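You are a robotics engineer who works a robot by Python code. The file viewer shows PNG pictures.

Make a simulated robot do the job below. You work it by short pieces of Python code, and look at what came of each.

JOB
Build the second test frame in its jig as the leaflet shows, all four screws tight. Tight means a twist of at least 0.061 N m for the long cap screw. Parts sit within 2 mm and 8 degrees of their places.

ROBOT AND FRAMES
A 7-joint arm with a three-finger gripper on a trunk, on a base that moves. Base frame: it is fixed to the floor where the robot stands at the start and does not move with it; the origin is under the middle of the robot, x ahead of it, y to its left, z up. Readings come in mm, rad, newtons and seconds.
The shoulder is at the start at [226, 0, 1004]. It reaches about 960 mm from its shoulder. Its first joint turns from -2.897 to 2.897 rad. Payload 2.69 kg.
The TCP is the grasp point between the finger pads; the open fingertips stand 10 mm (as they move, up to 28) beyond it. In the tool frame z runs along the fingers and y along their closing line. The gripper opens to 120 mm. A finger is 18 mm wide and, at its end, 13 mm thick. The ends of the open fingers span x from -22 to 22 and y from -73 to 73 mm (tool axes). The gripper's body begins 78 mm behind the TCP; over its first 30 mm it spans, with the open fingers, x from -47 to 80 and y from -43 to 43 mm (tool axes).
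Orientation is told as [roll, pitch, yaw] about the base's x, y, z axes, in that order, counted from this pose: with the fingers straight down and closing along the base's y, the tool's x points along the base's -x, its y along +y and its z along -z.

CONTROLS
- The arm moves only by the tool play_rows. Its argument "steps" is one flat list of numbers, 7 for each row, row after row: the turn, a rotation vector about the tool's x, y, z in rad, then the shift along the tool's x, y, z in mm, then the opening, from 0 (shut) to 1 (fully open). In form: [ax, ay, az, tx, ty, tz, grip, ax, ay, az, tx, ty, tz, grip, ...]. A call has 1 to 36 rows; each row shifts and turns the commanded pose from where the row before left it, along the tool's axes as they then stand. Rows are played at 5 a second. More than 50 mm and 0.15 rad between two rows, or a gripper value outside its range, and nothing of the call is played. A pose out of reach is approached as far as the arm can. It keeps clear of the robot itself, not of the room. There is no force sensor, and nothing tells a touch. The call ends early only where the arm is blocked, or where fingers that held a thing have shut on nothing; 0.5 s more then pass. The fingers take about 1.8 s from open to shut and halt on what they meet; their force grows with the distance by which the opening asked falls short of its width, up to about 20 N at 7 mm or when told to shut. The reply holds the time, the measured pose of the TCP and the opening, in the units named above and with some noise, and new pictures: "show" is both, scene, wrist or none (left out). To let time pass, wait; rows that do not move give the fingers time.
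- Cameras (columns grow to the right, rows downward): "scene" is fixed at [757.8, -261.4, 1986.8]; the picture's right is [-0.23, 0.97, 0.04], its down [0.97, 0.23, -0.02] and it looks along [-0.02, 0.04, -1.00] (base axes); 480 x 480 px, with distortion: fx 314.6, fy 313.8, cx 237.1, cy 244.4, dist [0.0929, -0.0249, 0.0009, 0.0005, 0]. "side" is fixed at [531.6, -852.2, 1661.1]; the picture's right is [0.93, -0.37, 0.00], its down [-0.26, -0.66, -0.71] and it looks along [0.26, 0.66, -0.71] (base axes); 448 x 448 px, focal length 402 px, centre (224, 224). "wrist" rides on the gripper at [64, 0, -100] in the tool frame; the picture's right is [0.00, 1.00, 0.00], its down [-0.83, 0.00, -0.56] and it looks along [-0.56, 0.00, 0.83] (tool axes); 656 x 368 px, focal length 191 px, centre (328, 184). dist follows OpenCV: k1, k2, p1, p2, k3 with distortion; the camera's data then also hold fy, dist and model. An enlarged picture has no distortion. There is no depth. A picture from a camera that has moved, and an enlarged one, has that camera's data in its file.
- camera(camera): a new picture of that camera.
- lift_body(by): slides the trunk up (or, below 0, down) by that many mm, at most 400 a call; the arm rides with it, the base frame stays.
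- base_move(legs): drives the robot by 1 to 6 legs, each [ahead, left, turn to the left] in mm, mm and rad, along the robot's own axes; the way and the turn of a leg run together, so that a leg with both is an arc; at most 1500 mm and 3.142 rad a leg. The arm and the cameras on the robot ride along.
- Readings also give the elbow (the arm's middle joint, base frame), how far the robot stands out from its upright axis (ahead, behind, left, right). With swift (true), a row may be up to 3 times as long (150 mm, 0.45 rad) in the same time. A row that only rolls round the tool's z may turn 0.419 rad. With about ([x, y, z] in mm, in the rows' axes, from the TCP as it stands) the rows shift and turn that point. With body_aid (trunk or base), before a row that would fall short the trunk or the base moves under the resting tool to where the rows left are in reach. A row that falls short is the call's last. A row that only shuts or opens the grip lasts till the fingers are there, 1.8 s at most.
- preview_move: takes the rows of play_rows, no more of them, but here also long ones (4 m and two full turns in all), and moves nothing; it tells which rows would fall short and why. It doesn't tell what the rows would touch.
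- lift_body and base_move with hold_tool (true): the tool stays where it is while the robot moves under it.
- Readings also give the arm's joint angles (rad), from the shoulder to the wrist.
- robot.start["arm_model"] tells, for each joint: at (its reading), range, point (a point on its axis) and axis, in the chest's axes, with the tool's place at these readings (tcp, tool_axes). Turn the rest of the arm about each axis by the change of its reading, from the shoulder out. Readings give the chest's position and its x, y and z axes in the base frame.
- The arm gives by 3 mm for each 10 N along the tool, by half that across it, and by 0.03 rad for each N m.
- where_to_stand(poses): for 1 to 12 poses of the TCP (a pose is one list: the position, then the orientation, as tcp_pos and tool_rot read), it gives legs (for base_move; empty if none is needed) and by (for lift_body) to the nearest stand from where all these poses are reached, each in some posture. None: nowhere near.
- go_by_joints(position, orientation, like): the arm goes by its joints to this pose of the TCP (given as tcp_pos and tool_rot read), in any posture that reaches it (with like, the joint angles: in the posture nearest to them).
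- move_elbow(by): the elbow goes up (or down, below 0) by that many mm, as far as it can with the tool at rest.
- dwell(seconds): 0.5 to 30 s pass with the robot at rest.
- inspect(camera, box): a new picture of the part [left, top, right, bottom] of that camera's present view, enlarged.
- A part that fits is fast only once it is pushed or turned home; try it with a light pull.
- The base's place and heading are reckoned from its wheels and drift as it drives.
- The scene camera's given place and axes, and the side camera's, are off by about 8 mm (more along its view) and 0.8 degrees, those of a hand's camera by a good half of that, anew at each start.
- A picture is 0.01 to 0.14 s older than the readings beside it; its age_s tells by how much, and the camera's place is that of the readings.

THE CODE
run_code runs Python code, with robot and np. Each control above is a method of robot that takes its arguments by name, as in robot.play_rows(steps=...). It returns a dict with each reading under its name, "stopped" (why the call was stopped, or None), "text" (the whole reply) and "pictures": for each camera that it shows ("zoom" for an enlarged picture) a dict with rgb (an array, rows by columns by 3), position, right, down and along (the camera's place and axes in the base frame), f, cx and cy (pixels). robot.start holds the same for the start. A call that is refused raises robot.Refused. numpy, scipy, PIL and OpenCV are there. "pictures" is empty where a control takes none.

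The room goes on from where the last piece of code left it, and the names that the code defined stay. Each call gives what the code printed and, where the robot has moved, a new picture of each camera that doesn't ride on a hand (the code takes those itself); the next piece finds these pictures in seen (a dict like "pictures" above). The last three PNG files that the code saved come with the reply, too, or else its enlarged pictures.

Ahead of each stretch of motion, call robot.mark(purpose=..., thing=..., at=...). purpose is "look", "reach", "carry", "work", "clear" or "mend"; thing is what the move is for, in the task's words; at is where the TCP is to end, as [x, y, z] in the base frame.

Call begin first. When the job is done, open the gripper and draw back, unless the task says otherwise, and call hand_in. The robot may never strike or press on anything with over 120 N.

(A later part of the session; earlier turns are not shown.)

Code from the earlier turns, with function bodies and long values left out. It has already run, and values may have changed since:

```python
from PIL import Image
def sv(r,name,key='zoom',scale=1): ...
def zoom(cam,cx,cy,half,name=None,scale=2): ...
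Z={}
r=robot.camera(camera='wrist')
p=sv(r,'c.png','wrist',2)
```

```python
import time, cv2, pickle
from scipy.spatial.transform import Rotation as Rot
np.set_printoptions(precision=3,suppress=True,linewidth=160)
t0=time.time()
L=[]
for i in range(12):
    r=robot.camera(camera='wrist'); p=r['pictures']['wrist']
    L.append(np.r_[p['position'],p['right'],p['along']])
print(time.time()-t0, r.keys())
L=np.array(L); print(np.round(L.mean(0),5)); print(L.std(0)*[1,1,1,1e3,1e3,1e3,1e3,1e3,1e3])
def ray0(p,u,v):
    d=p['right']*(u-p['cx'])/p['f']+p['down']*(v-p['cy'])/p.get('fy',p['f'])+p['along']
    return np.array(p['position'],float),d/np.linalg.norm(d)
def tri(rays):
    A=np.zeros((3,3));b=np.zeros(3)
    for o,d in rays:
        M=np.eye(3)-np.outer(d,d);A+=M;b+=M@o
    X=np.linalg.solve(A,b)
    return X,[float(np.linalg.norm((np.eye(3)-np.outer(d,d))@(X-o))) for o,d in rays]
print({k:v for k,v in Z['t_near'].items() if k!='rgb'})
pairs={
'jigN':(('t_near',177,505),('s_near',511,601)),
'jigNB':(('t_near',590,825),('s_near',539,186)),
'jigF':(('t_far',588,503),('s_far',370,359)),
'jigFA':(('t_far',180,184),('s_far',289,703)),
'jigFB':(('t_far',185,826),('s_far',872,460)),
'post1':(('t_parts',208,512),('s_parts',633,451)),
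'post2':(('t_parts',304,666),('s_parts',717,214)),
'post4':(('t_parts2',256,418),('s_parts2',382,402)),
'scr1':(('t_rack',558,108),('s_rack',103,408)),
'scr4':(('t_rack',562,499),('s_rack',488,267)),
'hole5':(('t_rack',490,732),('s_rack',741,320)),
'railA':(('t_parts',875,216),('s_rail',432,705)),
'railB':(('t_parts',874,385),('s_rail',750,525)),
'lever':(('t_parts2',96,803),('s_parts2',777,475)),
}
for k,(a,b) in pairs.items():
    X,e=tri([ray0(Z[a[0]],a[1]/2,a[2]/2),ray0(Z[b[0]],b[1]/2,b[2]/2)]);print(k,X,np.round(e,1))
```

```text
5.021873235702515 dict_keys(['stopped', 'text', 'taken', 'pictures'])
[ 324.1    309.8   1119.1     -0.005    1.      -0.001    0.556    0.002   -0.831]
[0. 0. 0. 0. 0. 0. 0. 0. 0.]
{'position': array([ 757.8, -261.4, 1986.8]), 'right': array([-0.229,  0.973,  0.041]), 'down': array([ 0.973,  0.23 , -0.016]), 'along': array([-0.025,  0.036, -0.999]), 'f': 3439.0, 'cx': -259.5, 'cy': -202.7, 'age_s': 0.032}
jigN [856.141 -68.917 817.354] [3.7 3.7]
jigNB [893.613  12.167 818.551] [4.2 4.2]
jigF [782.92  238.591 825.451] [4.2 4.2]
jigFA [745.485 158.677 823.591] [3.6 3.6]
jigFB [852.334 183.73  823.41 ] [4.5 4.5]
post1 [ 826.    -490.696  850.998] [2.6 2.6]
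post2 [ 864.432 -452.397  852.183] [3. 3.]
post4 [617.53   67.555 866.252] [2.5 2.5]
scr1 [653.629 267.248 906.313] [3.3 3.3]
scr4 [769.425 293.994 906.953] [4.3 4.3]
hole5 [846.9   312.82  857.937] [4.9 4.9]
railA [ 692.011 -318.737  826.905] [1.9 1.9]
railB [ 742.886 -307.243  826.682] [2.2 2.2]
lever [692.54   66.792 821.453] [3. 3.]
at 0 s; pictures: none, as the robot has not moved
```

```python
t0=time.time()
tiles={'scene':[],'side':[]}
for cx in [170,235,300,365]:
    for cy in [245,295]:
        tiles['scene'].append(zoom('scene',cx,cy,40))
for cx,cy in [(125,200),(165,160),(170,200),(225,200),(150,255),(210,255),(260,250),(195,315),(255,315),(260,365),(300,335)]:
    tiles['side'].append(zoom('side',cx,cy,37.33))
print(time.time()-t0)
for c in tiles:
    for p in tiles[c]: print(c,p['f'],p['cx'],p['cy'],p['rgb'].shape)
a=zoom('scene',300,295,40); b=tiles['scene'][5]
print((a['rgb'].astype(float)-b['rgb']).std())
w=robot.inspect(camera='wrist',box=[200,170,320,260])['pictures']['zoom']; print({k:v for k,v in w.items() if k!='rgb'},w['rgb'].shape)
Image.fromarray(w['rgb']).save('a.png')
import os; print(os.listdir('.'))
```

```text
10.607975721359253
scene 1886.6 638.9 236.4 (480, 480, 3)
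scene 1899.6 641.2 -63.6 (480, 480, 3)
scene 1886.6 252.4 236.4 (480, 480, 3)
scene 1890.2 252.4 -62.7 (480, 480, 3)
scene 1886.6 -134.1 236.4 (480, 480, 3)
scene 1899.6 -136.3 -63.6 (480, 480, 3)
scene 1899.6 -518.0 236.5 (480, 480, 3)
scene 1907.1 -519.4 -62.5 (480, 480, 3)
side 2414.3 818.5 368.1 (448, 448, 3)
side 2414.3 578.3 608.3 (448, 448, 3)
side 2414.3 548.3 368.1 (448, 448, 3)
side 2414.3 218.0 368.1 (448, 448, 3)
side 2414.3 668.4 37.8 (448, 448, 3)
side 2414.3 308.1 37.8 (448, 448, 3)
side 2414.3 7.8 67.9 (448, 448, 3)
side 2414.3 398.2 -322.5 (448, 448, 3)
side 2414.3 37.8 -322.5 (448, 448, 3)
side 2414.3 7.8 -622.8 (448, 448, 3)
side 2414.3 -232.4 -442.6 (448, 448, 3)
1.1074100647961427
{'position': array([ 324.1,  309.8, 1119.1]), 'right': array([-0.005,  1.   , -0.001]), 'down': array([0.831, 0.005, 0.556]), 'along': array([ 0.556,  0.002, -0.831]), 'f': 781.9, 'cx': 606.0, 'cy': 57.2, 'age_s': 0.043} (368, 656, 3)
['now.json', '.link', '.new', 'a.png', '.mark', 'c.png', '.shown', 'printed.txt', 'pics', 'b.png']
at 0 s; pictures: a.png
```

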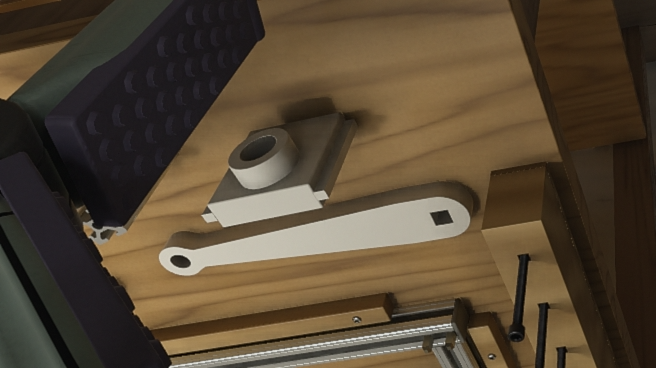

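```python
from scipy.optimize import least_squares
CAL={'scene':np.zeros(6),'side':np.zeros(6),'wrist':np.zeros(6)}
def camname(p):
    if 'cam' in p: return p['cam']
    o=np.array(p['position'])
    return 'scene' if abs(o[2]-1986.8)<1 else ('side' if abs(o[2]-1661.1)<1 else 'wrist')
def ortho_R(M):
    U,_,Vt=np.linalg.svd(M);return U@Vt
def rawpose(p):
    if '_raw' not in p: p['_raw']=(ortho_R(np.c_[p['right'],p['down'],p['along']]),np.array(p['position'],float))
    return p['_raw']
def applyc(R,o,c):
    return R@Rot.from_rotvec(c[:3]).as_matrix(), o+R@c[3:6]
def pose(p,cal=None):
    if cal is None and 'pose' in p: return p['pose']
    return applyc(*rawpose(p),(cal or CAL)[camname(p)])
def proj(p,X,cal=None,P=None):
    R,o=P if P is not None else pose(p,cal)
    Y=(np.asarray(X,float)-o)@R
    return np.stack([p['f']*Y[...,0]/Y[...,2]+p['cx'],p['f']*Y[...,1]/Y[...,2]+p['cy']],-1)
def ray(p,u,v,cal=None,P=None):
    R,o=P if P is not None else pose(p,cal)
    d=R@np.array([(u-p['cx'])/p['f'],(v-p['cy'])/p['f'],1]);return o,d/np.linalg.norm(d)
def onz(p,u,v,z,cal=None,P=None):
    o,d=ray(p,u,v,cal,P);return o+d*(z-o[2])/d[2]
names=list(pairs)
def res(x):
    cal={'scene':x[:6],'side':x[6:12]};X=x[12:].reshape(-1,3);out=[]
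    for i,k in enumerate(names):
        for (n,u,v) in pairs[k]:
            p=Z[n];out+=list((proj(p,X[i],cal)-[u/2,v/2])/p['f']*1200/0.25)
    for c in cal.values(): out+=list(c[:3]/0.008)+list(c[3:]/[5,5,9])
    for grp in (['jigN','jigNB','jigF','jigFA','jigFB'],['post1','post2','post4'],['scr1','scr4']):
        z=np.array([X[names.index(g),2] for g in grp]);out+=list((z-z.mean())/0.1)
    return np.array(out)
X0=np.array([tri([ray0(Z[a[0]],a[1]/2,a[2]/2),ray0(Z[b[0]],b[1]/2,b[2]/2)])[0] for a,b in pairs.values()])
s=least_squares(res,np.r_[np.zeros(12),X0.ravel()],x_scale='jac')
CAL['scene']=s.x[:6];CAL['side']=s.x[6:12];print(CAL, np.sqrt((s.fun[:56]**2).mean()))
for k,X in zip(names,s.x[12:].reshape(-1,3)): print(k,X)
LM=dict(zip(names,s.x[12:].reshape(-1,3)))
d=LM['jigF']-LM['jigN'];TH=np.arctan2(-d[0],d[1]);print(TH,np.linalg.norm(d))
pickle.dump((Z,tiles),open('pics0.pkl','wb'))
```

```text
{'scene': array([ 0.003, -0.003,  0.004, -1.484,  0.897, -4.803]), 'side': array([-0.006, -0.004, -0.005, -1.641,  0.476,  4.897]), 'wrist': array([0., 0., 0., 0., 0., 0.])} 0.2233541704884004
jigN [852.379 -71.561 810.28 ]
jigNB [890.111  10.389 810.262]
jigF [779.418 242.326 810.283]
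jigFA [741.563 160.52  810.279]
jigFB [849.249 185.64  810.276]
post1 [ 821.088 -495.49   854.619]
post2 [ 859.514 -457.165  854.631]
post4 [612.655  68.111 854.622]
scr1 [648.897 272.905 890.391]
scr4 [766.066 300.289 890.412]
hole5 [844.217 318.403 841.71 ]
railA [ 687.762 -323.593  825.478]
railB [ 738.581 -312.027  825.174]
lever [688.186  66.789 810.167]
0.2283879060683547 322.2546890280475
at 0 s; pictures: none, as the robot has not moved
```

```python
TH=0.2284
EA=np.array([np.cos(TH),np.sin(TH),0]);EB=np.array([-np.sin(TH),np.cos(TH),0]);EZ=np.array([0,0,1.])
O0=np.array([815.9,85.4,0])
def W(a,b,z): return O0+np.multiply.outer(a,EA)+np.multiply.outer(b,EB)+np.multiply.outer(z,EZ)
def T(X):
    d=np.asarray(X)-O0;return np.stack([d@EA,d@EB,d[...,2]],-1)
def sample(p,X,cal=None,P=None,img=None):
    uv=proj(p,X,cal,P).astype(np.float32)-0.5
    im=p['rgb'].astype(np.float32) if img is None else img
    h,w=im.shape[:2]
    R,o=P if P is not None else pose(p,cal)
    m=(uv[...,0]>1)&(uv[...,0]<w-2)&(uv[...,1]>1)&(uv[...,1]<h-2)&(((X-o)@R[:,2])>1)
    return cv2.remap(im,uv[...,0],uv[...,1],cv2.INTER_CUBIC),m
A0,A1,B0,B1,RS=-290,160,-680,290,0.5
ga,gb=np.meshgrid(np.arange(A0,A1,RS),np.arange(B0,B1,RS),indexing='ij')
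def mosaic(ps,z):
    X=W(ga,gb,np.full(ga.shape,z));acc=np.zeros(ga.shape+(3,),np.float32);n=np.zeros(ga.shape,np.float32)
    for p in ps:
        im,m=sample(p,X);w=cv2.distanceTransform(m.astype(np.uint8),cv2.DIST_L2,3).clip(0,80);acc+=im*w[...,None];n+=w
    return acc/np.maximum(n,1e-3)[...,None],n>0
ZT=799.5
M1,m1=mosaic(tiles['scene'],ZT);M2,m2=mosaic(tiles['side'],ZT)
Image.fromarray(np.vstack([M1,M2]).clip(0,255).astype(np.uint8)).resize((1293,1200),Image.LANCZOS).save('a.png')
for k in LM: print(k,T(LM[k]))
```

```text
jigN [  -0.008 -161.144  810.28 ]
jigNB [ 55.299 -89.866 810.262]
jigF [ -0.004 161.111 810.283]
jigFA [-55.398  90.    810.279]
jigFB [ 55.179  90.086 810.276]
post1 [-126.472 -566.978  854.619]
post2 [ -80.366 -538.35   854.631]
post4 [-201.881   29.179  854.622]
scr1 [-120.211  220.448  890.391]
scr4 [  0.115 220.592 890.412]
hole5 [ 80.338 220.541 841.71 ]
railA [-217.414 -369.359  825.478]
railB [-165.296 -369.6    825.174]
lever [-128.611   10.79   810.167]
at 0 s; pictures: a.png
```

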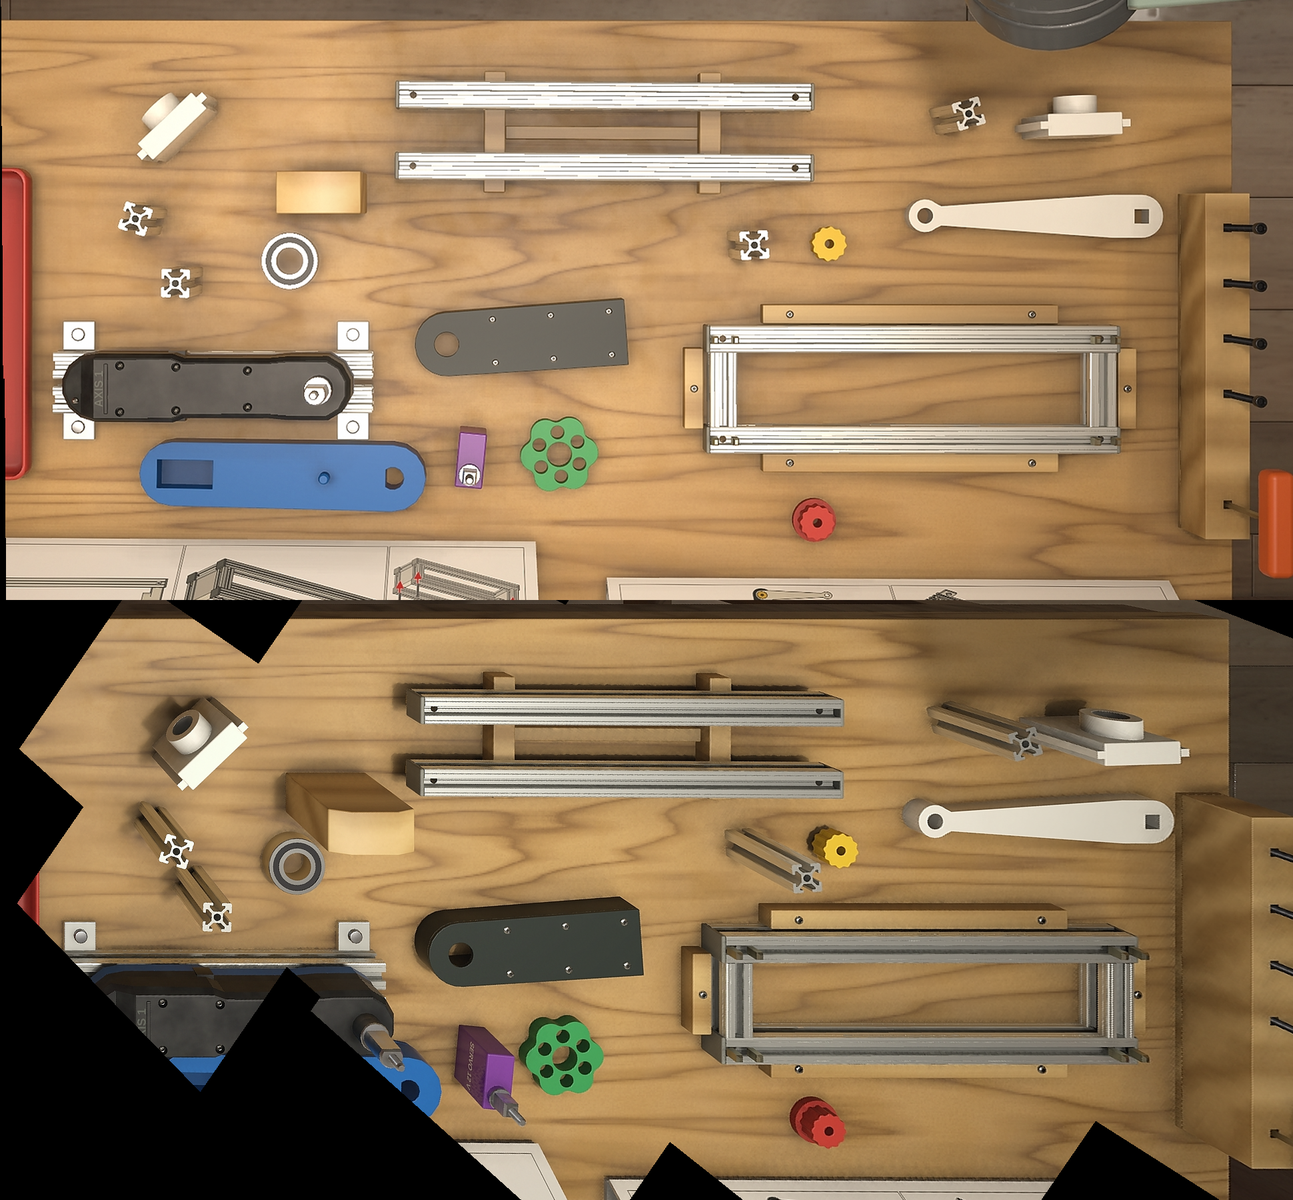

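```python
# boxes (a0,a1,b0,b1,height) of things that hide the bench top
def px2ab(x,y): return A0+y*0.75, B0+x*0.75
def bx(x0,y0,x1,y1,h):
    a0,b0=px2ab(x0,y0);a1,b1=px2ab(x1,y1);return (a0,a1,b0,b1,h)
BOX={'plate1':bx(143,92,220,162,56),'post1':bx(125,200,163,238,56),'post2':bx(168,265,202,298,56),'block':bx(278,170,370,215,52),
'bearing':bx(260,231,320,291,11),'railA':bx(394,80,815,112,33),'railB':bx(394,151,815,183,33),'sup1':bx(483,70,508,194,13),'sup2':bx(696,70,722,194,13),'sup3':bx(500,124,700,142,8),
'post3':bx(727,227,762,262,56),'yellow':bx(808,225,846,262,13),'post4':bx(930,98,972,138,56),'plate2':bx(1016,96,1110,142,56),'lever':bx(905,192,1163,240,13),
'dark':bx(414,297,630,376,13),'axis':bx(50,320,376,440,60),'blue':bx(138,436,428,513,16),'servo':bx(454,426,490,490,48),'green':bx(519,415,599,492,10),'red':bx(790,497,837,543,17),
'fr1':bx(700,304,1115,354,22),'fr2':bx(700,422,1115,473,22),'fr3':bx(681,322,738,453,30),'fr4':bx(1078,322,1137,453,30),'rack':bx(1176,192,1235,535,45),'tray':bx(-100,168,32,480,22),
'leaf1':bx(0,536,538,620,5),'leaf2':bx(606,576,1180,620,5)}
def boxcorners(b,pad=0,z0=None):
    z0=ZT if z0 is None else z0
    return np.array([W(a,bb,z) for a in (b[0]-pad,b[1]+pad) for bb in (b[2]-pad,b[3]+pad) for z in (z0,z0+b[4])])
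def baremask(o,boxes,pad=2):
    m=np.ones(ga.shape,np.uint8)
    for b in boxes:
        C=boxcorners(b,pad); d=C-o
        dz=np.minimum(d[:,2],-5)
        Q=T(o+d*((ZT-o[2])/dz)[:,None])
        pts=np.c_[(Q[:,1]-B0)/RS,(Q[:,0]-A0)/RS].clip(-20000,20000).astype(np.int32)
        cv2.fillConvexPoly(m,cv2.convexHull(pts),0)
    m[(ga<-271)|(gb>238)]=0
    return m>0
def bandpass(im,m,s1=1.5,s2=9):
    g=np.log(np.maximum(im[...,:3]@np.array([.3,.5,.2],np.float32),5));mf=m.astype(np.float32)
    f=lambda s:cv2.GaussianBlur(g*mf,(0,0),s)/np.maximum(cv2.GaussianBlur(mf,(0,0),s),1e-3)
    return (f(s1)-f(s2))*mf
def match(I1,I2,m,win=48,step=32,minfrac=.6,mincc=.85):
    # shift d (mm, along a and b) such that I2(x+d)=I1(x)
    F1=bandpass(I1,m);F2=bandpass(I2,m)
    me=cv2.erode(m.astype(np.uint8),np.ones((9,9),np.uint8))>0
    gy,gx=np.gradient(F1);out=[]
    yy,xx=np.mgrid[0:win,0:win].astype(np.float32)
    for i in range(0,m.shape[0]-win,step):
        for j in range(0,m.shape[1]-win,step):
            w=me[i:i+win,j:j+win]
            if w.mean()<minfrac: continue
            t=F1[i:i+win,j:j+win][w];J=np.c_[gy[i:i+win,j:j+win][w],gx[i:i+win,j:j+win][w],t,np.ones(len(t)),yy[w]/win,xx[w]/win]
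            if t.std()<0.004: continue
            Hi=np.linalg.pinv(J.T@J);d=np.zeros(2);ok=True
            for it in range(12):
                u=cv2.remap(F2,xx+np.float32(j+d[1]),yy+np.float32(i+d[0]),cv2.INTER_CUBIC)[w]
                c=Hi@(J.T@u)
                if c[2]<0.25: c[2]=0.25;ok=it<11
                st=np.clip(-c[:2]/c[2],-2,2);d+=st
                if np.abs(st).max()<0.02:break
            e=u-J@c;cc=np.sqrt(max(0,1-e.var()/max(u.var(),1e-12)))
            if not ok or cc<mincc or np.abs(d).max()>14: continue
            C=Hi[:2,:2]*e.var()/c[2]**2*40*RS**2+np.eye(2)*0.05**2
            out.append((i+yy[w].mean(),j+xx[w].mean(),d[0]*RS,d[1]*RS,np.linalg.cholesky(np.linalg.inv(C)).T))
    if not out: return np.zeros((0,2)),np.zeros((0,2)),np.zeros((0,2,2))
    return np.array([o[:2] for o in out])*RS,np.array([o[2:4] for o in out]),np.array([o[4] for o in out])
ZT=797.5
def dirs(P,X): return (X-P[1])@P[0]
def hit(P,D,z):
    d=D@P[0].T;return P[1]+d*((z-P[1][2])/d[...,2])[...,None]
ps,pd=tiles['scene'][0],tiles['side'][0]
for it in range(2):
    M1,m1=mosaic(tiles['scene'],ZT);M2,m2=mosaic(tiles['side'],ZT)
    m=m1&m2&baremask(pose(ps)[1],BOX.values())&baremask(pose(pd)[1],BOX.values())
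    c,d,Lw=match(M1,M2,m);c=c+[A0,B0]
    D1=dirs(pose(ps),W(c[:,0],c[:,1],np.full(len(c),ZT)));D2=dirs(pose(pd),W(c[:,0]+d[:,0],c[:,1]+d[:,1],np.full(len(c),ZT)))
    def res2(x):
        cal={'scene':x[:6],'side':x[6:12]}
        e=(T(hit(pose(pd,cal),D2,x[-1]))-T(hit(pose(ps,cal),D1,x[-1])))[:,:2]
        return np.r_[np.einsum('nij,nj->ni',Lw,e).ravel(),res(x[:-1])]
    s2=least_squares(res2,np.r_[s.x,ZT],x_scale='jac',loss='soft_l1')
    CAL['scene']=s2.x[:6];CAL['side']=s2.x[6:12];ZT=s2.x[-1]
    print(len(c),np.median(d,0),np.median(np.abs(d),0),np.median(np.abs(s2.fun[:2*len(c)])),np.sqrt((s2.fun[2*len(c):][:56]**2).mean()),ZT,CAL)
LM=dict(zip(names,s2.x[12:-1].reshape(-1,3)))
for k in LM: print(k,T(LM[k])-[0,0,ZT])
```

```text
366 [-0.261 -0.295] [0.261 0.32 ] 0.17225444692506625 0.2213509247704609 1576.1470567206834 {'scene': array([  0.006,  -0.001,   0.006, -20.473,  -3.233,   5.312]), 'side': array([  -0.005,   -0.004,   -0.004,   -0.525, -429.619,  137.321]), 'wrist': array([0., 0., 0., 0., 0., 0.])}
5 [0.256 0.277] [0.256 0.889] 2.5828217498104733 0.37404560881001353 856.3983747546157 {'scene': array([  0.016,  -0.01 ,   0.003, -10.777,  -2.492,   7.55 ]), 'side': array([ -0.014,  -0.009,  -0.001,  -0.735, -21.305,  10.663]), 'wrist': array([0., 0., 0., 0., 0., 0.])}
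jigN [ -25.676 -188.183    9.31 ]
jigNB [  26.041 -121.402    9.283]
jigF [-26.339 113.872   9.312]
jigFA [-78.117  47.552   9.318]
jigFB [25.484 47.155  9.292]
post1 [-143.628 -569.843   52.774]
post2 [-100.371 -542.903   52.752]
post4 [-215.208   -9.417   52.741]
scr1 [-138.259  170.403   84.807]
scr4 [-25.51  169.825  84.795]
hole5 [ 49.198 169.542  38.23 ]
railA [-229.774 -384.116   26.13 ]
railB [-180.73  -384.277   25.305]
lever [-146.817  -26.879   10.258]
at 0 s; pictures: none, as the robot has not moved
```

```python
def rob(e,k=2.):
    return e/np.sqrt(np.sqrt(1+(e/k)**2))
CAL['scene']=s.x[:6];CAL['side']=s.x[6:12];ZT=797.2;x=np.r_[s.x,ZT]
for it in range(2):
    M1,m1=mosaic(tiles['scene'],ZT);M2,m2=mosaic(tiles['side'],ZT)
    m=m1&m2&baremask(pose(ps)[1],BOX.values())&baremask(pose(pd)[1],BOX.values())
    c,d,Lw=match(M1,M2,m);c=c+[A0,B0]
    D1=dirs(pose(ps),W(c[:,0],c[:,1],np.full(len(c),ZT)));D2=dirs(pose(pd),W(c[:,0]+d[:,0],c[:,1]+d[:,1],np.full(len(c),ZT)))
    def res2(x):
        cal={'scene':x[:6],'side':x[6:12]}
        e=(T(hit(pose(pd,cal),D2,x[-1]))-T(hit(pose(ps,cal),D1,x[-1])))[:,:2]*1194/(pose(ps,cal)[1][2]-x[-1])
        X=x[12:-1].reshape(-1,3)
        sc=(np.linalg.norm(X[0]-X[2])-321.6)/0.4
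        return np.r_[rob(np.einsum('nij,nj->ni',Lw,e).ravel(),1),res(x[:-1]),sc]
    s2=least_squares(res2,x,x_scale='jac');x=s2.x
    CAL['scene']=s2.x[:6];CAL['side']=s2.x[6:12];ZT=s2.x[-1]
    print(len(c),np.median(d,0),np.median(np.abs(d),0),np.median(np.abs(s2.fun[:2*len(c)])),np.sqrt((s2.fun[2*len(c):][:56]**2).mean()),ZT,CAL)
LM=dict(zip(names,s2.x[12:-1].reshape(-1,3)))
O0=(LM['jigN']+LM['jigF'])/2*[1,1,0];d=LM['jigF']-LM['jigN'];TH=np.arctan2(-d[0],d[1])
EA=np.array([np.cos(TH),np.sin(TH),0]);EB=np.array([-np.sin(TH),np.cos(TH),0]);print(O0,TH)
for k in LM: print(k,T(LM[k])-[0,0,ZT])
```

```text
367 [-0.111 -0.076] [0.113 0.129] 0.4436191911434717 0.2574936566717155 800.4532624927409 {'scene': array([ 0.006, -0.001,  0.001, -2.305,  0.878, -4.862]), 'side': array([-0.005, -0.007, -0.007, -2.11 , -0.374,  5.253]), 'wrist': array([0., 0., 0., 0., 0., 0.])}
362 [-0.015  0.005] [0.029 0.072] 0.37468624951984825 0.25420137535481907 800.2717678429694 {'scene': array([ 0.006, -0.001,  0.001, -2.143,  0.832, -4.765]), 'side': array([-0.006, -0.007, -0.007, -1.968, -0.263,  5.187]), 'wrist': array([0., 0., 0., 0., 0., 0.])}
[811.085  85.391   0.   ] 0.23149378665214554
jigN [   0.    -160.8     13.307]
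jigNB [ 55.128 -89.699  13.292]
jigF [ -0.    160.8    13.315]
jigFA [-55.236  89.839  13.31 ]
jigFB [55.017 89.867 13.309]
post1 [-125.891 -565.568   57.198]
post2 [ -79.933 -536.998   57.21 ]
post4 [-201.232   29.29    57.216]
scr1 [-119.755  220.044   93.214]
scr4 [  0.267 220.084  93.238]
hole5 [ 80.134 219.961  44.773]
railA [-216.673 -368.505   28.286]
railB [-164.697 -368.721   27.95 ]
lever [-128.238   10.808   13.172]
at 0 s; pictures: none, as the robot has not moved
```

```python
REF=(M1.copy(),m1.copy(),O0.copy(),TH)
rng=np.random.default_rng(0)
FULL={}
def fullpic(cam):
    p=robot.camera(camera=cam)['pictures'][cam];p['cam']=cam;FULL[cam]=p;return p
fullpic('scene');fullpic('side');fullpic('wrist')
def pix(cam,X):
    p=FULL[cam];uv=proj(p,X)
    if cam=='scene':
        xy=(uv-[p['cx'],p['cy']])/p['f'];r2=(xy**2).sum();xy=xy*(1+.0929*r2-.0249*r2*r2);uv=xy*[314.6,313.8]+[237.1,244.4]
    return uv
def shots(cam,X,n=4,zm=6.0,uv=None):
    if uv is None: uv=pix(cam,X)
    Wd,H={'scene':(480,480),'side':(448,448),'wrist':(656,368)}[cam];out=[]
    hx,hy=Wd/zm/2,H/zm/2
    for i in range(n):
        j=rng.uniform(-1.5,1.5,2) if i else np.zeros(2)
        c=np.clip(uv,[hx+1.6,hy+1.6],[Wd-hx-1.6,H-hy-1.6])+j
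        p=robot.inspect(camera=cam,box=[float(c[0]-hx),float(c[1]-hy),float(c[0]+hx),float(c[1]+hy)])['pictures']['zoom'];p['cam']=cam;out.append(p)
    return out
def avg(ps,X):
    acc=0;n=0
    for p in ps:
        im,m=sample(p,X);acc=acc+im*m[...,None];n=n+m
    return acc/np.maximum(n,1)[...,None]
def tou8(im,gamma=1,gain=1):
    return np.ascontiguousarray((255*(np.clip(im*gain/255,0,1))**gamma).astype(np.uint8))
def ticks(im,x0,y0,res,step,sx=1,sy=1):
    h,w=im.shape[:2]
    for ax,(v0,n,sg) in enumerate(((x0,w,sx),(y0,h,sy))):
        lo,hi=sorted((v0,v0+sg*n*res))
        for v in range(int(np.ceil(lo)),int(hi)+1):
            q=int(round((v-v0)/res*sg));big=v%step==0
            if not big and res>0.2: continue
            l=12 if big else 5
            if ax==0:
                cv2.line(im,(q,0),(q,l),(0,255,255),1)
                if big: cv2.putText(im,str(v),(q-14,26),0,.42,(0,255,255),1,cv2.LINE_AA)
            else:
                cv2.line(im,(0,q),(l,q),(0,255,255),1)
                if big: cv2.putText(im,str(v),(14,q+4),0,.42,(0,255,255),1,cv2.LINE_AA)
def topview(ps,a,b,h,half,N=480,step=5,lines=(),gamma=1,gain=1):
    res=2*half/N;aa,bb=np.meshgrid(a-half+np.arange(N)*res,b-half+np.arange(N)*res,indexing='ij')
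    im=tou8(avg(ps,W(aa,bb,np.full(aa.shape,ZT+h))),gamma,gain);ticks(im,b-half,a-half,res,step)
    for L in lines:
        L=np.asarray(L);q=np.c_[(L[:,1]-b+half)/res,(L[:,0]-a+half)/res]
        cv2.polylines(im,[(q*16).astype(np.int32)],False,(255,0,0),1,cv2.LINE_AA,4)
    return im
def save(name,rows):
    rows=[np.hstack(r) if isinstance(r,(list,tuple)) else r for r in rows]
    w=max(r.shape[1] for r in rows)
    Image.fromarray(np.vstack([np.pad(r,((0,0),(0,w-r.shape[1]),(0,0))) for r in rows])).save(name)
def WH(a,b,h): return W(a,b,np.asarray(h)+ZT)
S={}
for k,c in {'k1':(-37.5,-140,25),'post2':(-80,-537,57),'plate2':(-195,118,57)}.items():
    S[k]=(shots('scene',WH(*c),6),shots('side',WH(*c),6))
print([(p['f'],p['cx'],p['cy']) for p in S['k1'][1]])
save('a.png',[[topview(S['k1'][i],-37.5,-140,20,16),topview(S['post2'][i],-80,-537,57.2,16),topview(S['plate2'][i],-195,92,57,16)] for i in (0,1)])
```

```text
[(2411.1, 286.4, 243.5), (2411.1, 280.7, 252.5), (2411.1, 280.1, 251.9), (2411.1, 282.2, 249.5), (2411.1, 279.8, 242.9), (2414.3, 290.1, 245.0)]
at 0 s; pictures: a.png
```

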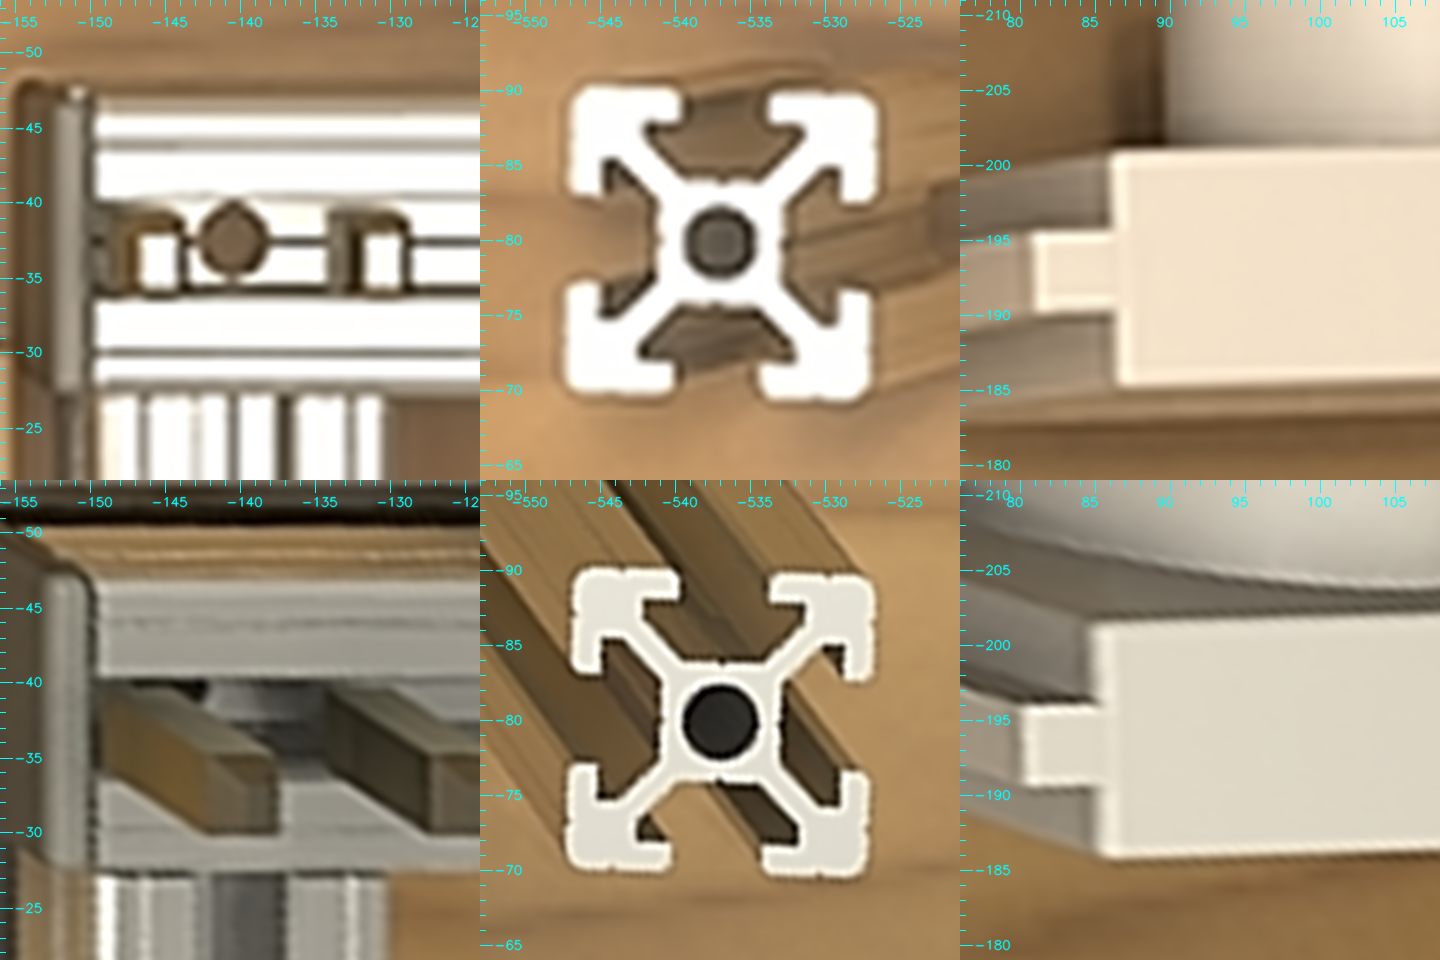

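```python
def faceview(ps,X,half,N=480,step=5,lines=(),gamma=1,gain=1,vert=True,hh=None,pts=()):
    # view on a plane through X that faces the camera (upright if vert); ticks in mm from X
    R,o=pose(ps[0]);d=X-o;d/=np.linalg.norm(d)
    e1=np.cross(d,EZ);e1/=np.linalg.norm(e1);e2=EZ if vert else np.cross(e1,d)
    res=2*half/N;hh=hh or half;Ny=int(round(2*hh/res))
    yy,xx=np.meshgrid(hh-np.arange(Ny)*res,-half+np.arange(N)*res,indexing='ij')
    im=tou8(avg(ps,X+xx[...,None]*e1+yy[...,None]*e2),gamma,gain);ticks(im,-half,hh,res,step,1,-1)
    n=np.cross(e1,e2)
    def to2(L):
        L=np.asarray(L,float);Q=o+(L-o)*(((X-o)@n)/((L-o)@n))[:,None]-X
        return np.c_[(Q@e1+half)/res,(hh-Q@e2)/res]
    for L in lines:
        col=(255,0,0)
        if isinstance(L,tuple): L,col=L
        cv2.polylines(im,[(to2(L)*16).astype(np.int32)],False,col,1,cv2.LINE_AA,4)
    return im
for k,c in {'scr1':(-120,220,75),'key':(80,220,80)}.items():
    S[k]=(shots('scene',WH(*c),8),shots('side',WH(*c),8))
save('a.png',[[topview(S['scr1'][i],-120,220,93.2,8,gamma=.5),faceview(S['scr1'][i],WH(-120,220,70),30,gamma=.6),faceview(S['key'][i],WH(80,220,85),50,gamma=.8,step=10)] for i in (0,1)])
```

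```text
at 0 s; pictures: a.png
```

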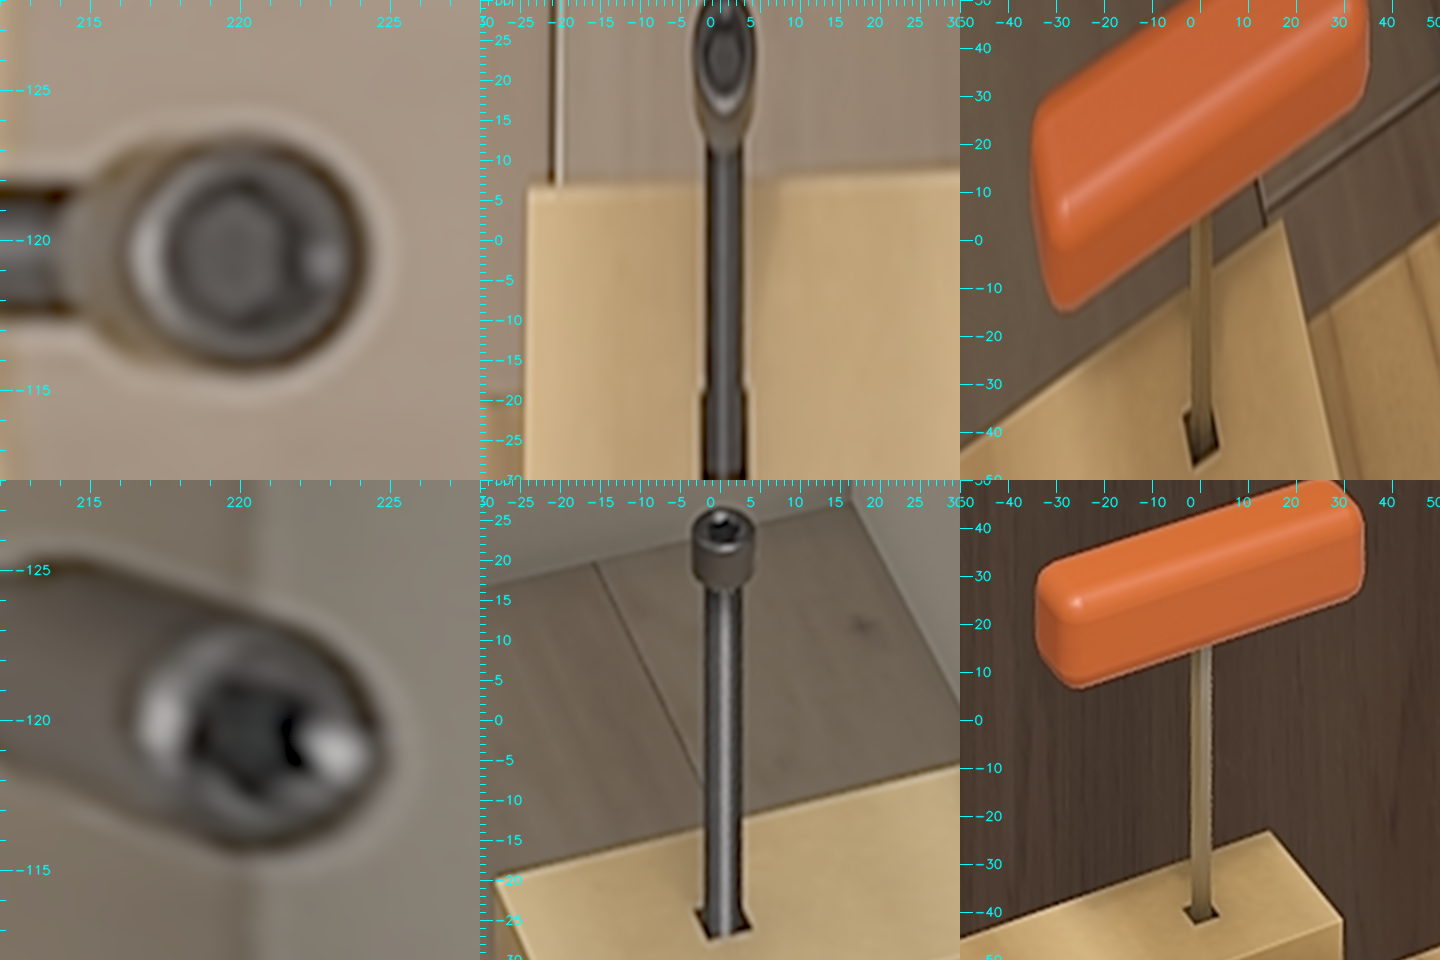

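```python
wl=robot.inspect(camera='wrist',box=[140,145,300,235])['pictures']['zoom']
wr=robot.inspect(camera='wrist',box=[360,130,570,248])['pictures']['zoom']
g=shots('side',np.array([389.6,309.8,1060]),3)
save('a.png',[[tou8(wl['rgb'].astype(float),.6),tou8(wr['rgb'].astype(float),.6)],[faceview(g,np.array([389.6,309.8,1070]),100,step=20)]])
print({k:v for k,v in wl.items() if k in('f','cx','cy')},{k:v for k,v in wr.items() if k in('f','cx','cy')})
print(np.round(np.c_[wl['right'],wl['down'],wl['along']],5).tolist())
import inspect as _i
print([m for m in dir(robot) if not m.startswith('_')])
```

```text
{'f': 781.9, 'cx': 769.6, 'cy': 159.5} {'f': 596.3, 'cx': -99.3, 'cy': 168.4}
[[-0.0048, 0.8309, 0.5563], [1.0, 0.0046, 0.0018], [-0.001, 0.5563, -0.8309]]
['Refused', 'start']
at 0 s; pictures: a.png
```

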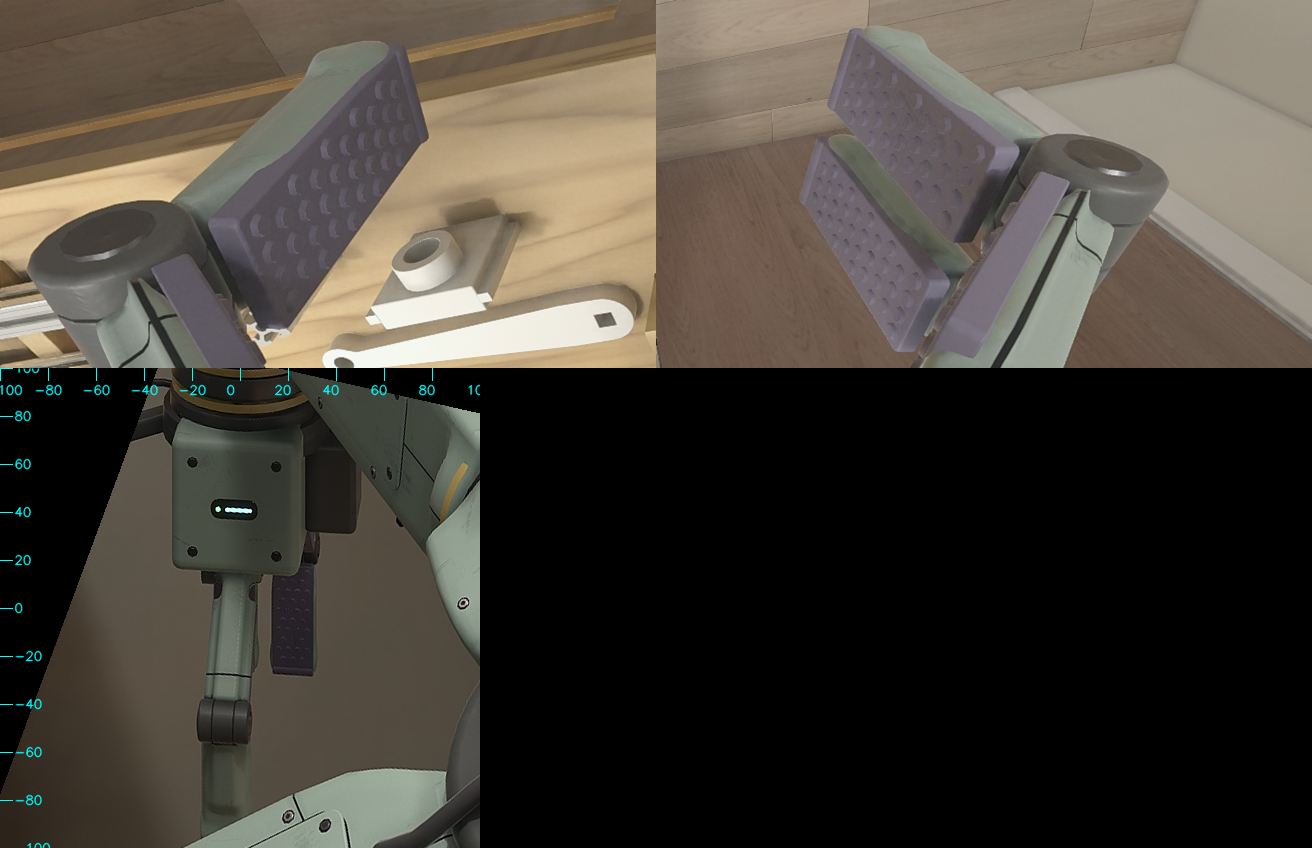

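```python
R00=np.diag([-1.,1,-1])
def rpy2R(r): return Rot.from_euler('xyz',r).as_matrix()@R00
def R2rpy(R): return Rot.from_matrix(R@R00).as_euler('xyz')
st=robot.start; Rt=rpy2R(st['tool_rot']);pt=np.array(st['tcp_pos'])
Rc,oc=rawpose(wl);print('cam in tool',Rt.T@(oc-pt),'\n',Rt.T@Rc)
def padpt(p,u,v,y):
    o,d=ray(p,u,v);o=Rt.T@(o-pt);d=Rt.T@d;return o+d*(y-o[1])/d[1]
for u,v in [(394,57),(421,141),(238,222),(285,327),(403,45),(428,137)]: print('L',padpt(wl,u,v,-60))
for u,v in [(202,38),(179,109),(338,148),(301,240),(169,143),(151,205),(272,283),(241,350)]: print('R',padpt(wr,u,v,60))
# post profile template
def profile_mask(x,y):
    ax,ay=np.abs(x),np.abs(y);u=np.maximum(ax,ay);v=np.minimum(ax,ay)
    m=(u<=10)&(np.hypot(np.maximum(ax-8.5,0),np.maximum(ay-8.5,0))<=1.5)&(np.hypot(x,y)>2.5)
    slot=((u>8.1)&(v<3.1))|((u<=8.2)&(u>3.9)&(v<np.minimum(5.5,u-1.06)))
    return m&~slot
_g=np.arange(-14,14.001,0.05);PM=profile_mask(*np.meshgrid(_g,_g,indexing='ij')).astype(np.float32)
def fitpost(ps,a,b,h,yaw=None,sig=0.4,search=1.5,fitfn=None):
    # centre and turn of a post's top face on the plane at height h
    rs=0.2;g=np.arange(-18,18,rs);aa,bb=np.meshgrid(a+g,b+g,indexing='ij')
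    im=avg(ps,WH(aa,bb,np.full(aa.shape,h))).astype(np.float32)
    f=im[...,2]-0.3*im[...,0] if fitfn is None else fitfn(im)
    f=f-cv2.GaussianBlur(f,(0,0),1.2/rs)
    t=cv2.GaussianBlur(PM,(0,0),sig/0.05);t=(t-cv2.GaussianBlur(t,(0,0),1.2/.05))[::4,::4];tx,ty=np.meshgrid(_g[::4],_g[::4],indexing='ij');t=t/np.linalg.norm(t)
    w=np.abs(t)>0.1*np.abs(t).max()
    def sc(x):
        c,s_=np.cos(x[2]/10),np.sin(x[2]/10)
        u=cv2.remap(f,((x[1]+s_*tx+c*ty+18)/rs).astype(np.float32),((x[0]+c*tx-s_*ty+18)/rs).astype(np.float32),cv2.INTER_CUBIC)
        return -(u[w]*t[w]).sum()/(np.linalg.norm(u[w])+1e-6)
    from scipy.optimize import minimize
    ys=np.radians(np.arange(-45,45,4)) if yaw is None else [yaw-.05,yaw,yaw+.05]
    x0=min(((i,j,y*10) for i in np.arange(-search,search+.01,.5) for j in np.arange(-search,search+.01,.5) for y in ys),key=sc)
    o=minimize(sc,x0,method='Nelder-Mead',options={'xatol':.005,'fatol':1e-5,'initial_simplex':np.array(x0)+np.vstack([np.zeros(3),np.eye(3)*.25])})
    return np.array([a+o.x[0],b+o.x[1],o.x[2]/10,-o.fun])
POST={}
for k,c in {'post1':(-126,-565.5),'post2':(-80,-537),'post3':(-106,-121),'post4':(-201.2,29.3)}.items():
    o=[fitpost(shots(cam,WH(*c,57),3),*c,57.2,search=3) for cam in('scene','side')];POST[k]=np.mean(o,0);print(k,o)
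poses=[list(WH(*POST[k][:2],60))+[0,0,TH+POST[k][2]] for k in POST]+[list(WH(80,220,190))+[0,0,TH],list(WH(37.5,140,250))+[0,0,TH],list(WH(-217,-228,40))+[0,0,TH+1.57],list(WH(-195,-535,70))+[0,0,TH-.78]]
print(np.array(poses))
print(robot.where_to_stand(poses=[[float(v) for v in p] for p in poses])['text'])
```

```text
cam in tool [ 65.5     0.065 -98.8  ] 
 [[ 0.004 -0.831 -0.556]
 [ 1.     0.004  0.001]
 [ 0.001 -0.556  0.831]]
L [  9.236 -60.     14.344]
L [ -7.225 -60.     15.164]
L [ 10.125 -60.    -29.218]
L [ -6.137 -60.    -29.649]
L [  9.502 -60.     18.209]
L [ -8.125 -60.     17.894]
R [21.331 60.    14.159]
R [ 5.029 60.    14.873]
R [ 22.651  60.    -29.379]
R [  7.299  60.    -30.687]
R [-3.495 60.    14.828]
R [-20.684  60.     14.631]
R [ -2.975  60.    -29.268]
R [-18.921  60.    -29.554]
post1 [array([-125.813, -565.587,   -0.304,    0.935]), array([-125.861, -565.6  ,   -0.305,    0.897])]
post2 [array([ -79.817, -536.989,   -0.029,    0.932]), array([ -79.872, -536.972,   -0.03 ,    0.883])]
post3 [array([-107.159, -123.784,    0.074,    0.943]), array([-107.209, -123.812,    0.074,    0.877])]
post4 [array([-201.097,   29.382,    0.288,    0.931]), array([-201.145,   29.356,    0.287,    0.873])]
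[[ 818.369 -493.986  860.272    0.       0.      -0.073]
 [ 856.571 -455.585  860.272    0.       0.       0.202]
 [ 735.163  -59.696  860.272    0.       0.       0.305]
 [ 608.59    67.833  860.272    0.       0.       0.519]
 [ 838.476  317.877  990.272    0.       0.       0.231]
 [ 815.464  230.26  1050.272    0.       0.       0.231]
 [ 652.184 -186.314  840.272    0.       0.       1.801]
 [ 744.032 -480.077  870.272    0.       0.      -0.549]]
legs: [[225.0, -75.0, 0.0]]
by: -100.0
at 0 s; pictures: scene, side, 153_zoom.png, 154_zoom.png, 155_zoom.png
```

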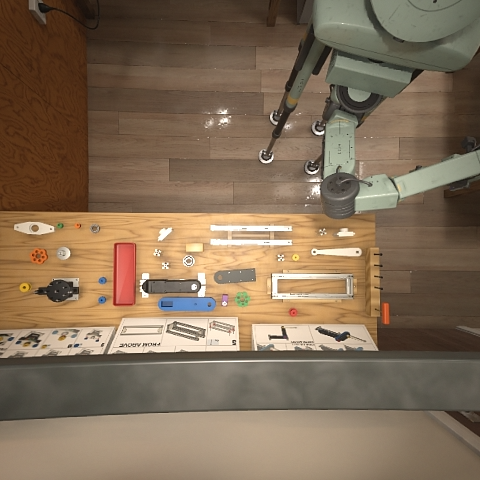

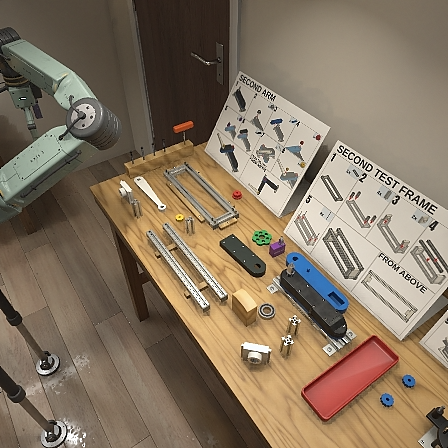

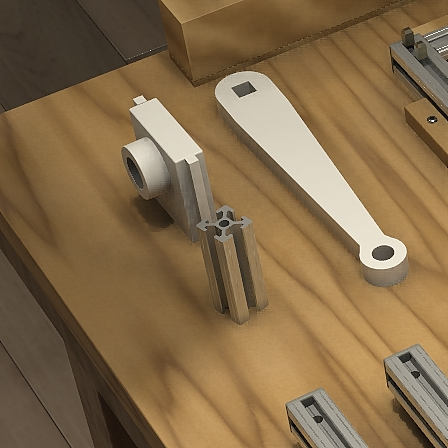

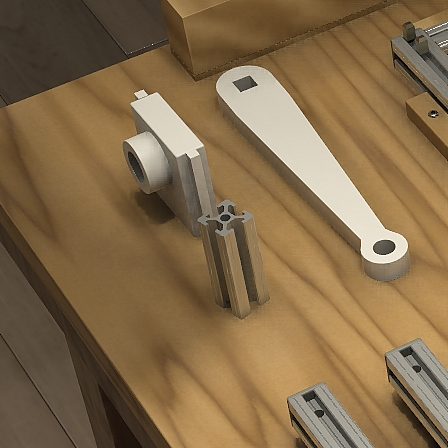

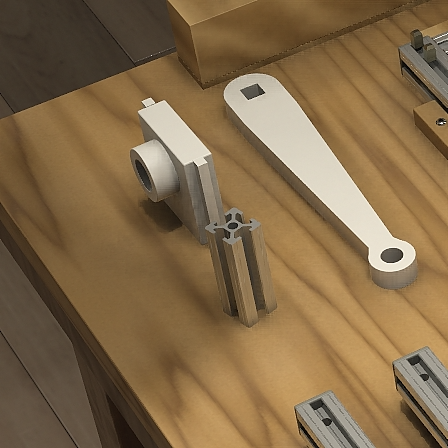

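```python
def blank(): Image.new('RGB',(28,28)).save('a.png')
blank()
for off in [(150,-75,0),(180,-75,0),(180,-75,-50),(200,-75,0)]:
    o=[]
    for p in poses:
        q=[float(v) for v in np.array(p)-np.r_[off,0,0,0]]
        r=robot.where_to_stand(poses=[q]);o.append((r.get('legs'),r.get('by')))
    print(off,o)
```

```text
(150, -75, 0) [([[0.0, -75.0, 0.0]], 0.0), ([[75.0, 0.0, 0.0]], 0.0), ([], 0.0), ([], 0.0), ([[75.0, 75.0, 0.0]], 0.0), ([[75.0, 0.0, 0.0]], 0.0), ([], 0.0), ([], 0.0)]
(180, -75, 0) [([[75.0, 0.0, 0.0]], 0.0), ([[0.0, -75.0, 0.0]], 0.0), ([], 0.0), ([], -100.0), ([[75.0, 0.0, 0.0]], 0.0), ([], 0.0), ([], 0.0), ([], 0.0)]
(180, -75, -50) [([[75.0, 0.0, 0.0]], 0.0), ([[75.0, 0.0, 0.0]], 0.0), ([], 0.0), ([], 0.0), ([[75.0, 75.0, 0.0]], 0.0), ([[0.0, 75.0, 0.0]], 0.0), ([], 0.0), ([], 0.0)]
(200, -75, 0) [([], 0.0), ([], 0.0), ([], 0.0), ([], -100.0), ([[0.0, 75.0, 0.0]], 0.0), ([], 0.0), ([], -100.0), ([], 0.0)]
at 0 s; pictures: scene, side, a.png
```

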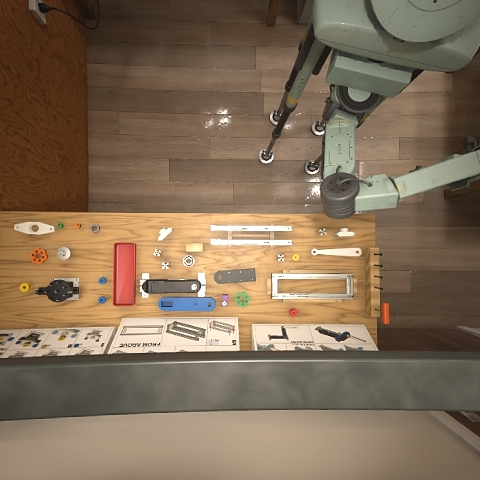

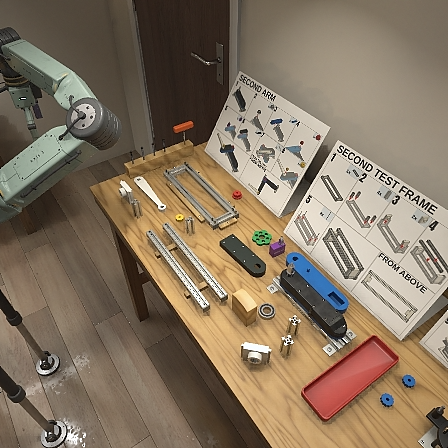

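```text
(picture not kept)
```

```python
AM=robot.start['arm_model']
def fk(q):
    R=np.eye(3);t=np.zeros(3);pts=[]
    for i in range(7):
        ax=np.array(AM['axis'][i]);ax/=np.linalg.norm(ax);p=np.array(AM['point'][i])
        pts.append(R@p+t)
        Ri=Rot.from_rotvec(ax*(q[i]-AM['at'][i])).as_matrix()
        t=t+R@(p-Ri@p);R=R@Ri
    return R@np.array(AM['tcp'])+t,R@np.array(AM['tool_axes']).T,np.array(pts)
for q4 in [0.035,0.3,0.5,.8,1.2,1.6,2.06,2.3,2.565]:
    q=np.array(AM['at']);q[3]=q4;P=fk(q)[2];print(q4,np.linalg.norm(P[5]-P[1]))
def prev(X,yaw,off):
    Rn=rpy2R([0,0,yaw]);d=np.array(X)-off-pt
    row=list(Rot.from_matrix(Rt.T@Rn).as_rotvec())+list(Rt.T@d)+[1]
    return robot.preview_move(steps=[float(v) for v in row])['text']
for p in poses: print(np.round(p[:3]),prev(p[:3],p[5],np.array([190,-70,0])))
blank()
```

```text
0.035 721.1421494591928
0.3 722.4777529807161
0.5 715.0922026757695
0.8 690.6596843056426
1.2 634.1005508135178
1.6 552.2618296769964
2.06 431.1745482547373
2.3 358.52799622194505
2.565 272.36834358553216
[ 818. -494.  860.] would fall short: row 1 (row 1: joint 7 at its end (1 is at the shoulder); short by 51.0 mm and 0.0 rad; another posture of the arm reaches the last pose; with body_aid the robot looks for a place from which the rows are in reach)
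[ 857. -456.  860.] would fall short: row 1 (row 1: joint 7 at its end (1 is at the shoulder); short by 106.0 mm and 0.035 rad; another posture of the arm reaches the last pose; with body_aid the robot looks for a place from which the rows are in reach)
[735. -60. 860.] every row is in reach
[609.  68. 860.] would fall short: row 1 (row 1: joint 4 at its end (1 is at the shoulder); short by 35.0 mm and 0.07 rad; the last pose is in reach with the trunk moved by -50.0 mm; with body_aid the robot looks for a place from which the rows are in reach)
[838. 318. 990.] every row is in reach
[ 815.  230. 1050.] every row is in reach
[ 652. -186.  840.] would fall short: row 1 (row 1: joint 4 at its end (1 is at the shoulder); short by 230.0 mm and 0.89 rad; another posture of the arm reaches the last pose; with body_aid the robot looks for a place from which the rows are in reach)
[ 744. -480.  870.] every row is in reach
at 0 s; pictures: scene, side, a.png
```

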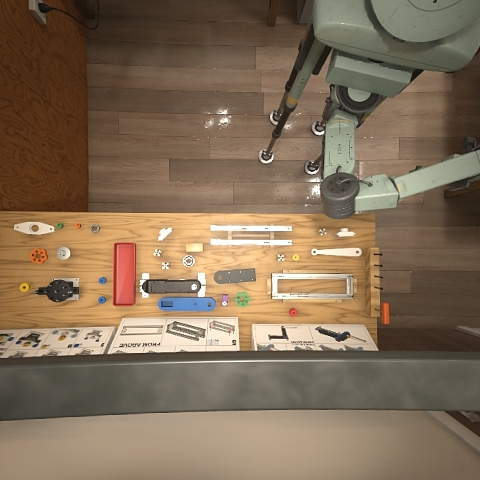

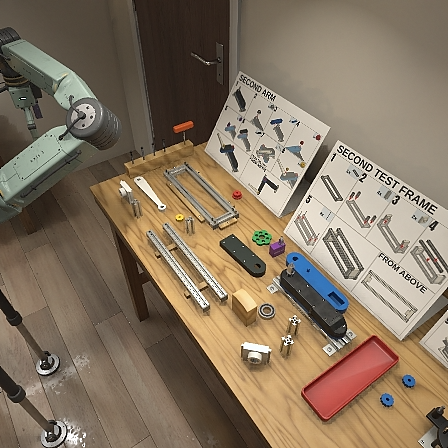

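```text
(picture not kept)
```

```python
def Rpsi(psi): return rpy2R([0,0,TH+psi])
def prevtour(wps,off,p0,R0):
    rows=[];p,R=p0,R0
    for X,psi in wps:
        Rn=Rpsi(psi);Xn=X-off
        rows+=list(Rot.from_matrix(R.T@Rn).as_rotvec())+list(R.T@(Xn-p))+[1];p,R=Xn,Rn
    return robot.preview_move(steps=[float(v) for v in rows])
H=np.pi/2
for off in [np.array([140,-70,0]),np.array([125,-70,0])]:
    t1=[(WH(-201,29,150),.29-H),(WH(-201,29,55),.29-H),(WH(-201,29,130),.29-H),(WH(37,140,80),-H),(WH(-107,-124,55),-H),(WH(-80,-537,140),-H),(WH(-80,-537,55),-H),(WH(-126,-565,140),-.3-H),(WH(-37,-140,80),-H),(WH(-193,113,70),-H),(WH(0,140,150),-2*H),(WH(-217,-228,40),-H)]
    print(prevtour(t1,off,pt,Rt))
    t2=[(WH(-120,220,120),-H),(WH(-37,140,220),-H),(WH(-37,-140,220),-H),(WH(80,220,120),-2*H),(WH(80,220,240),-2*H),(WH(37,140,240),-2*H),(WH(-195,-535,140),-2.5*H)]
    print(prevtour(t2,off,pt,Rt)['text'])
blank()
```

```text
{'stopped': None, 'text': 'every row is in reach', 'every row is in reach': '', 'pictures': {}}
every row is in reach
{'stopped': None, 'text': 'every row is in reach', 'every row is in reach': '', 'pictures': {}}
every row is in reach
at 0 s; pictures: scene, side, a.png
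```

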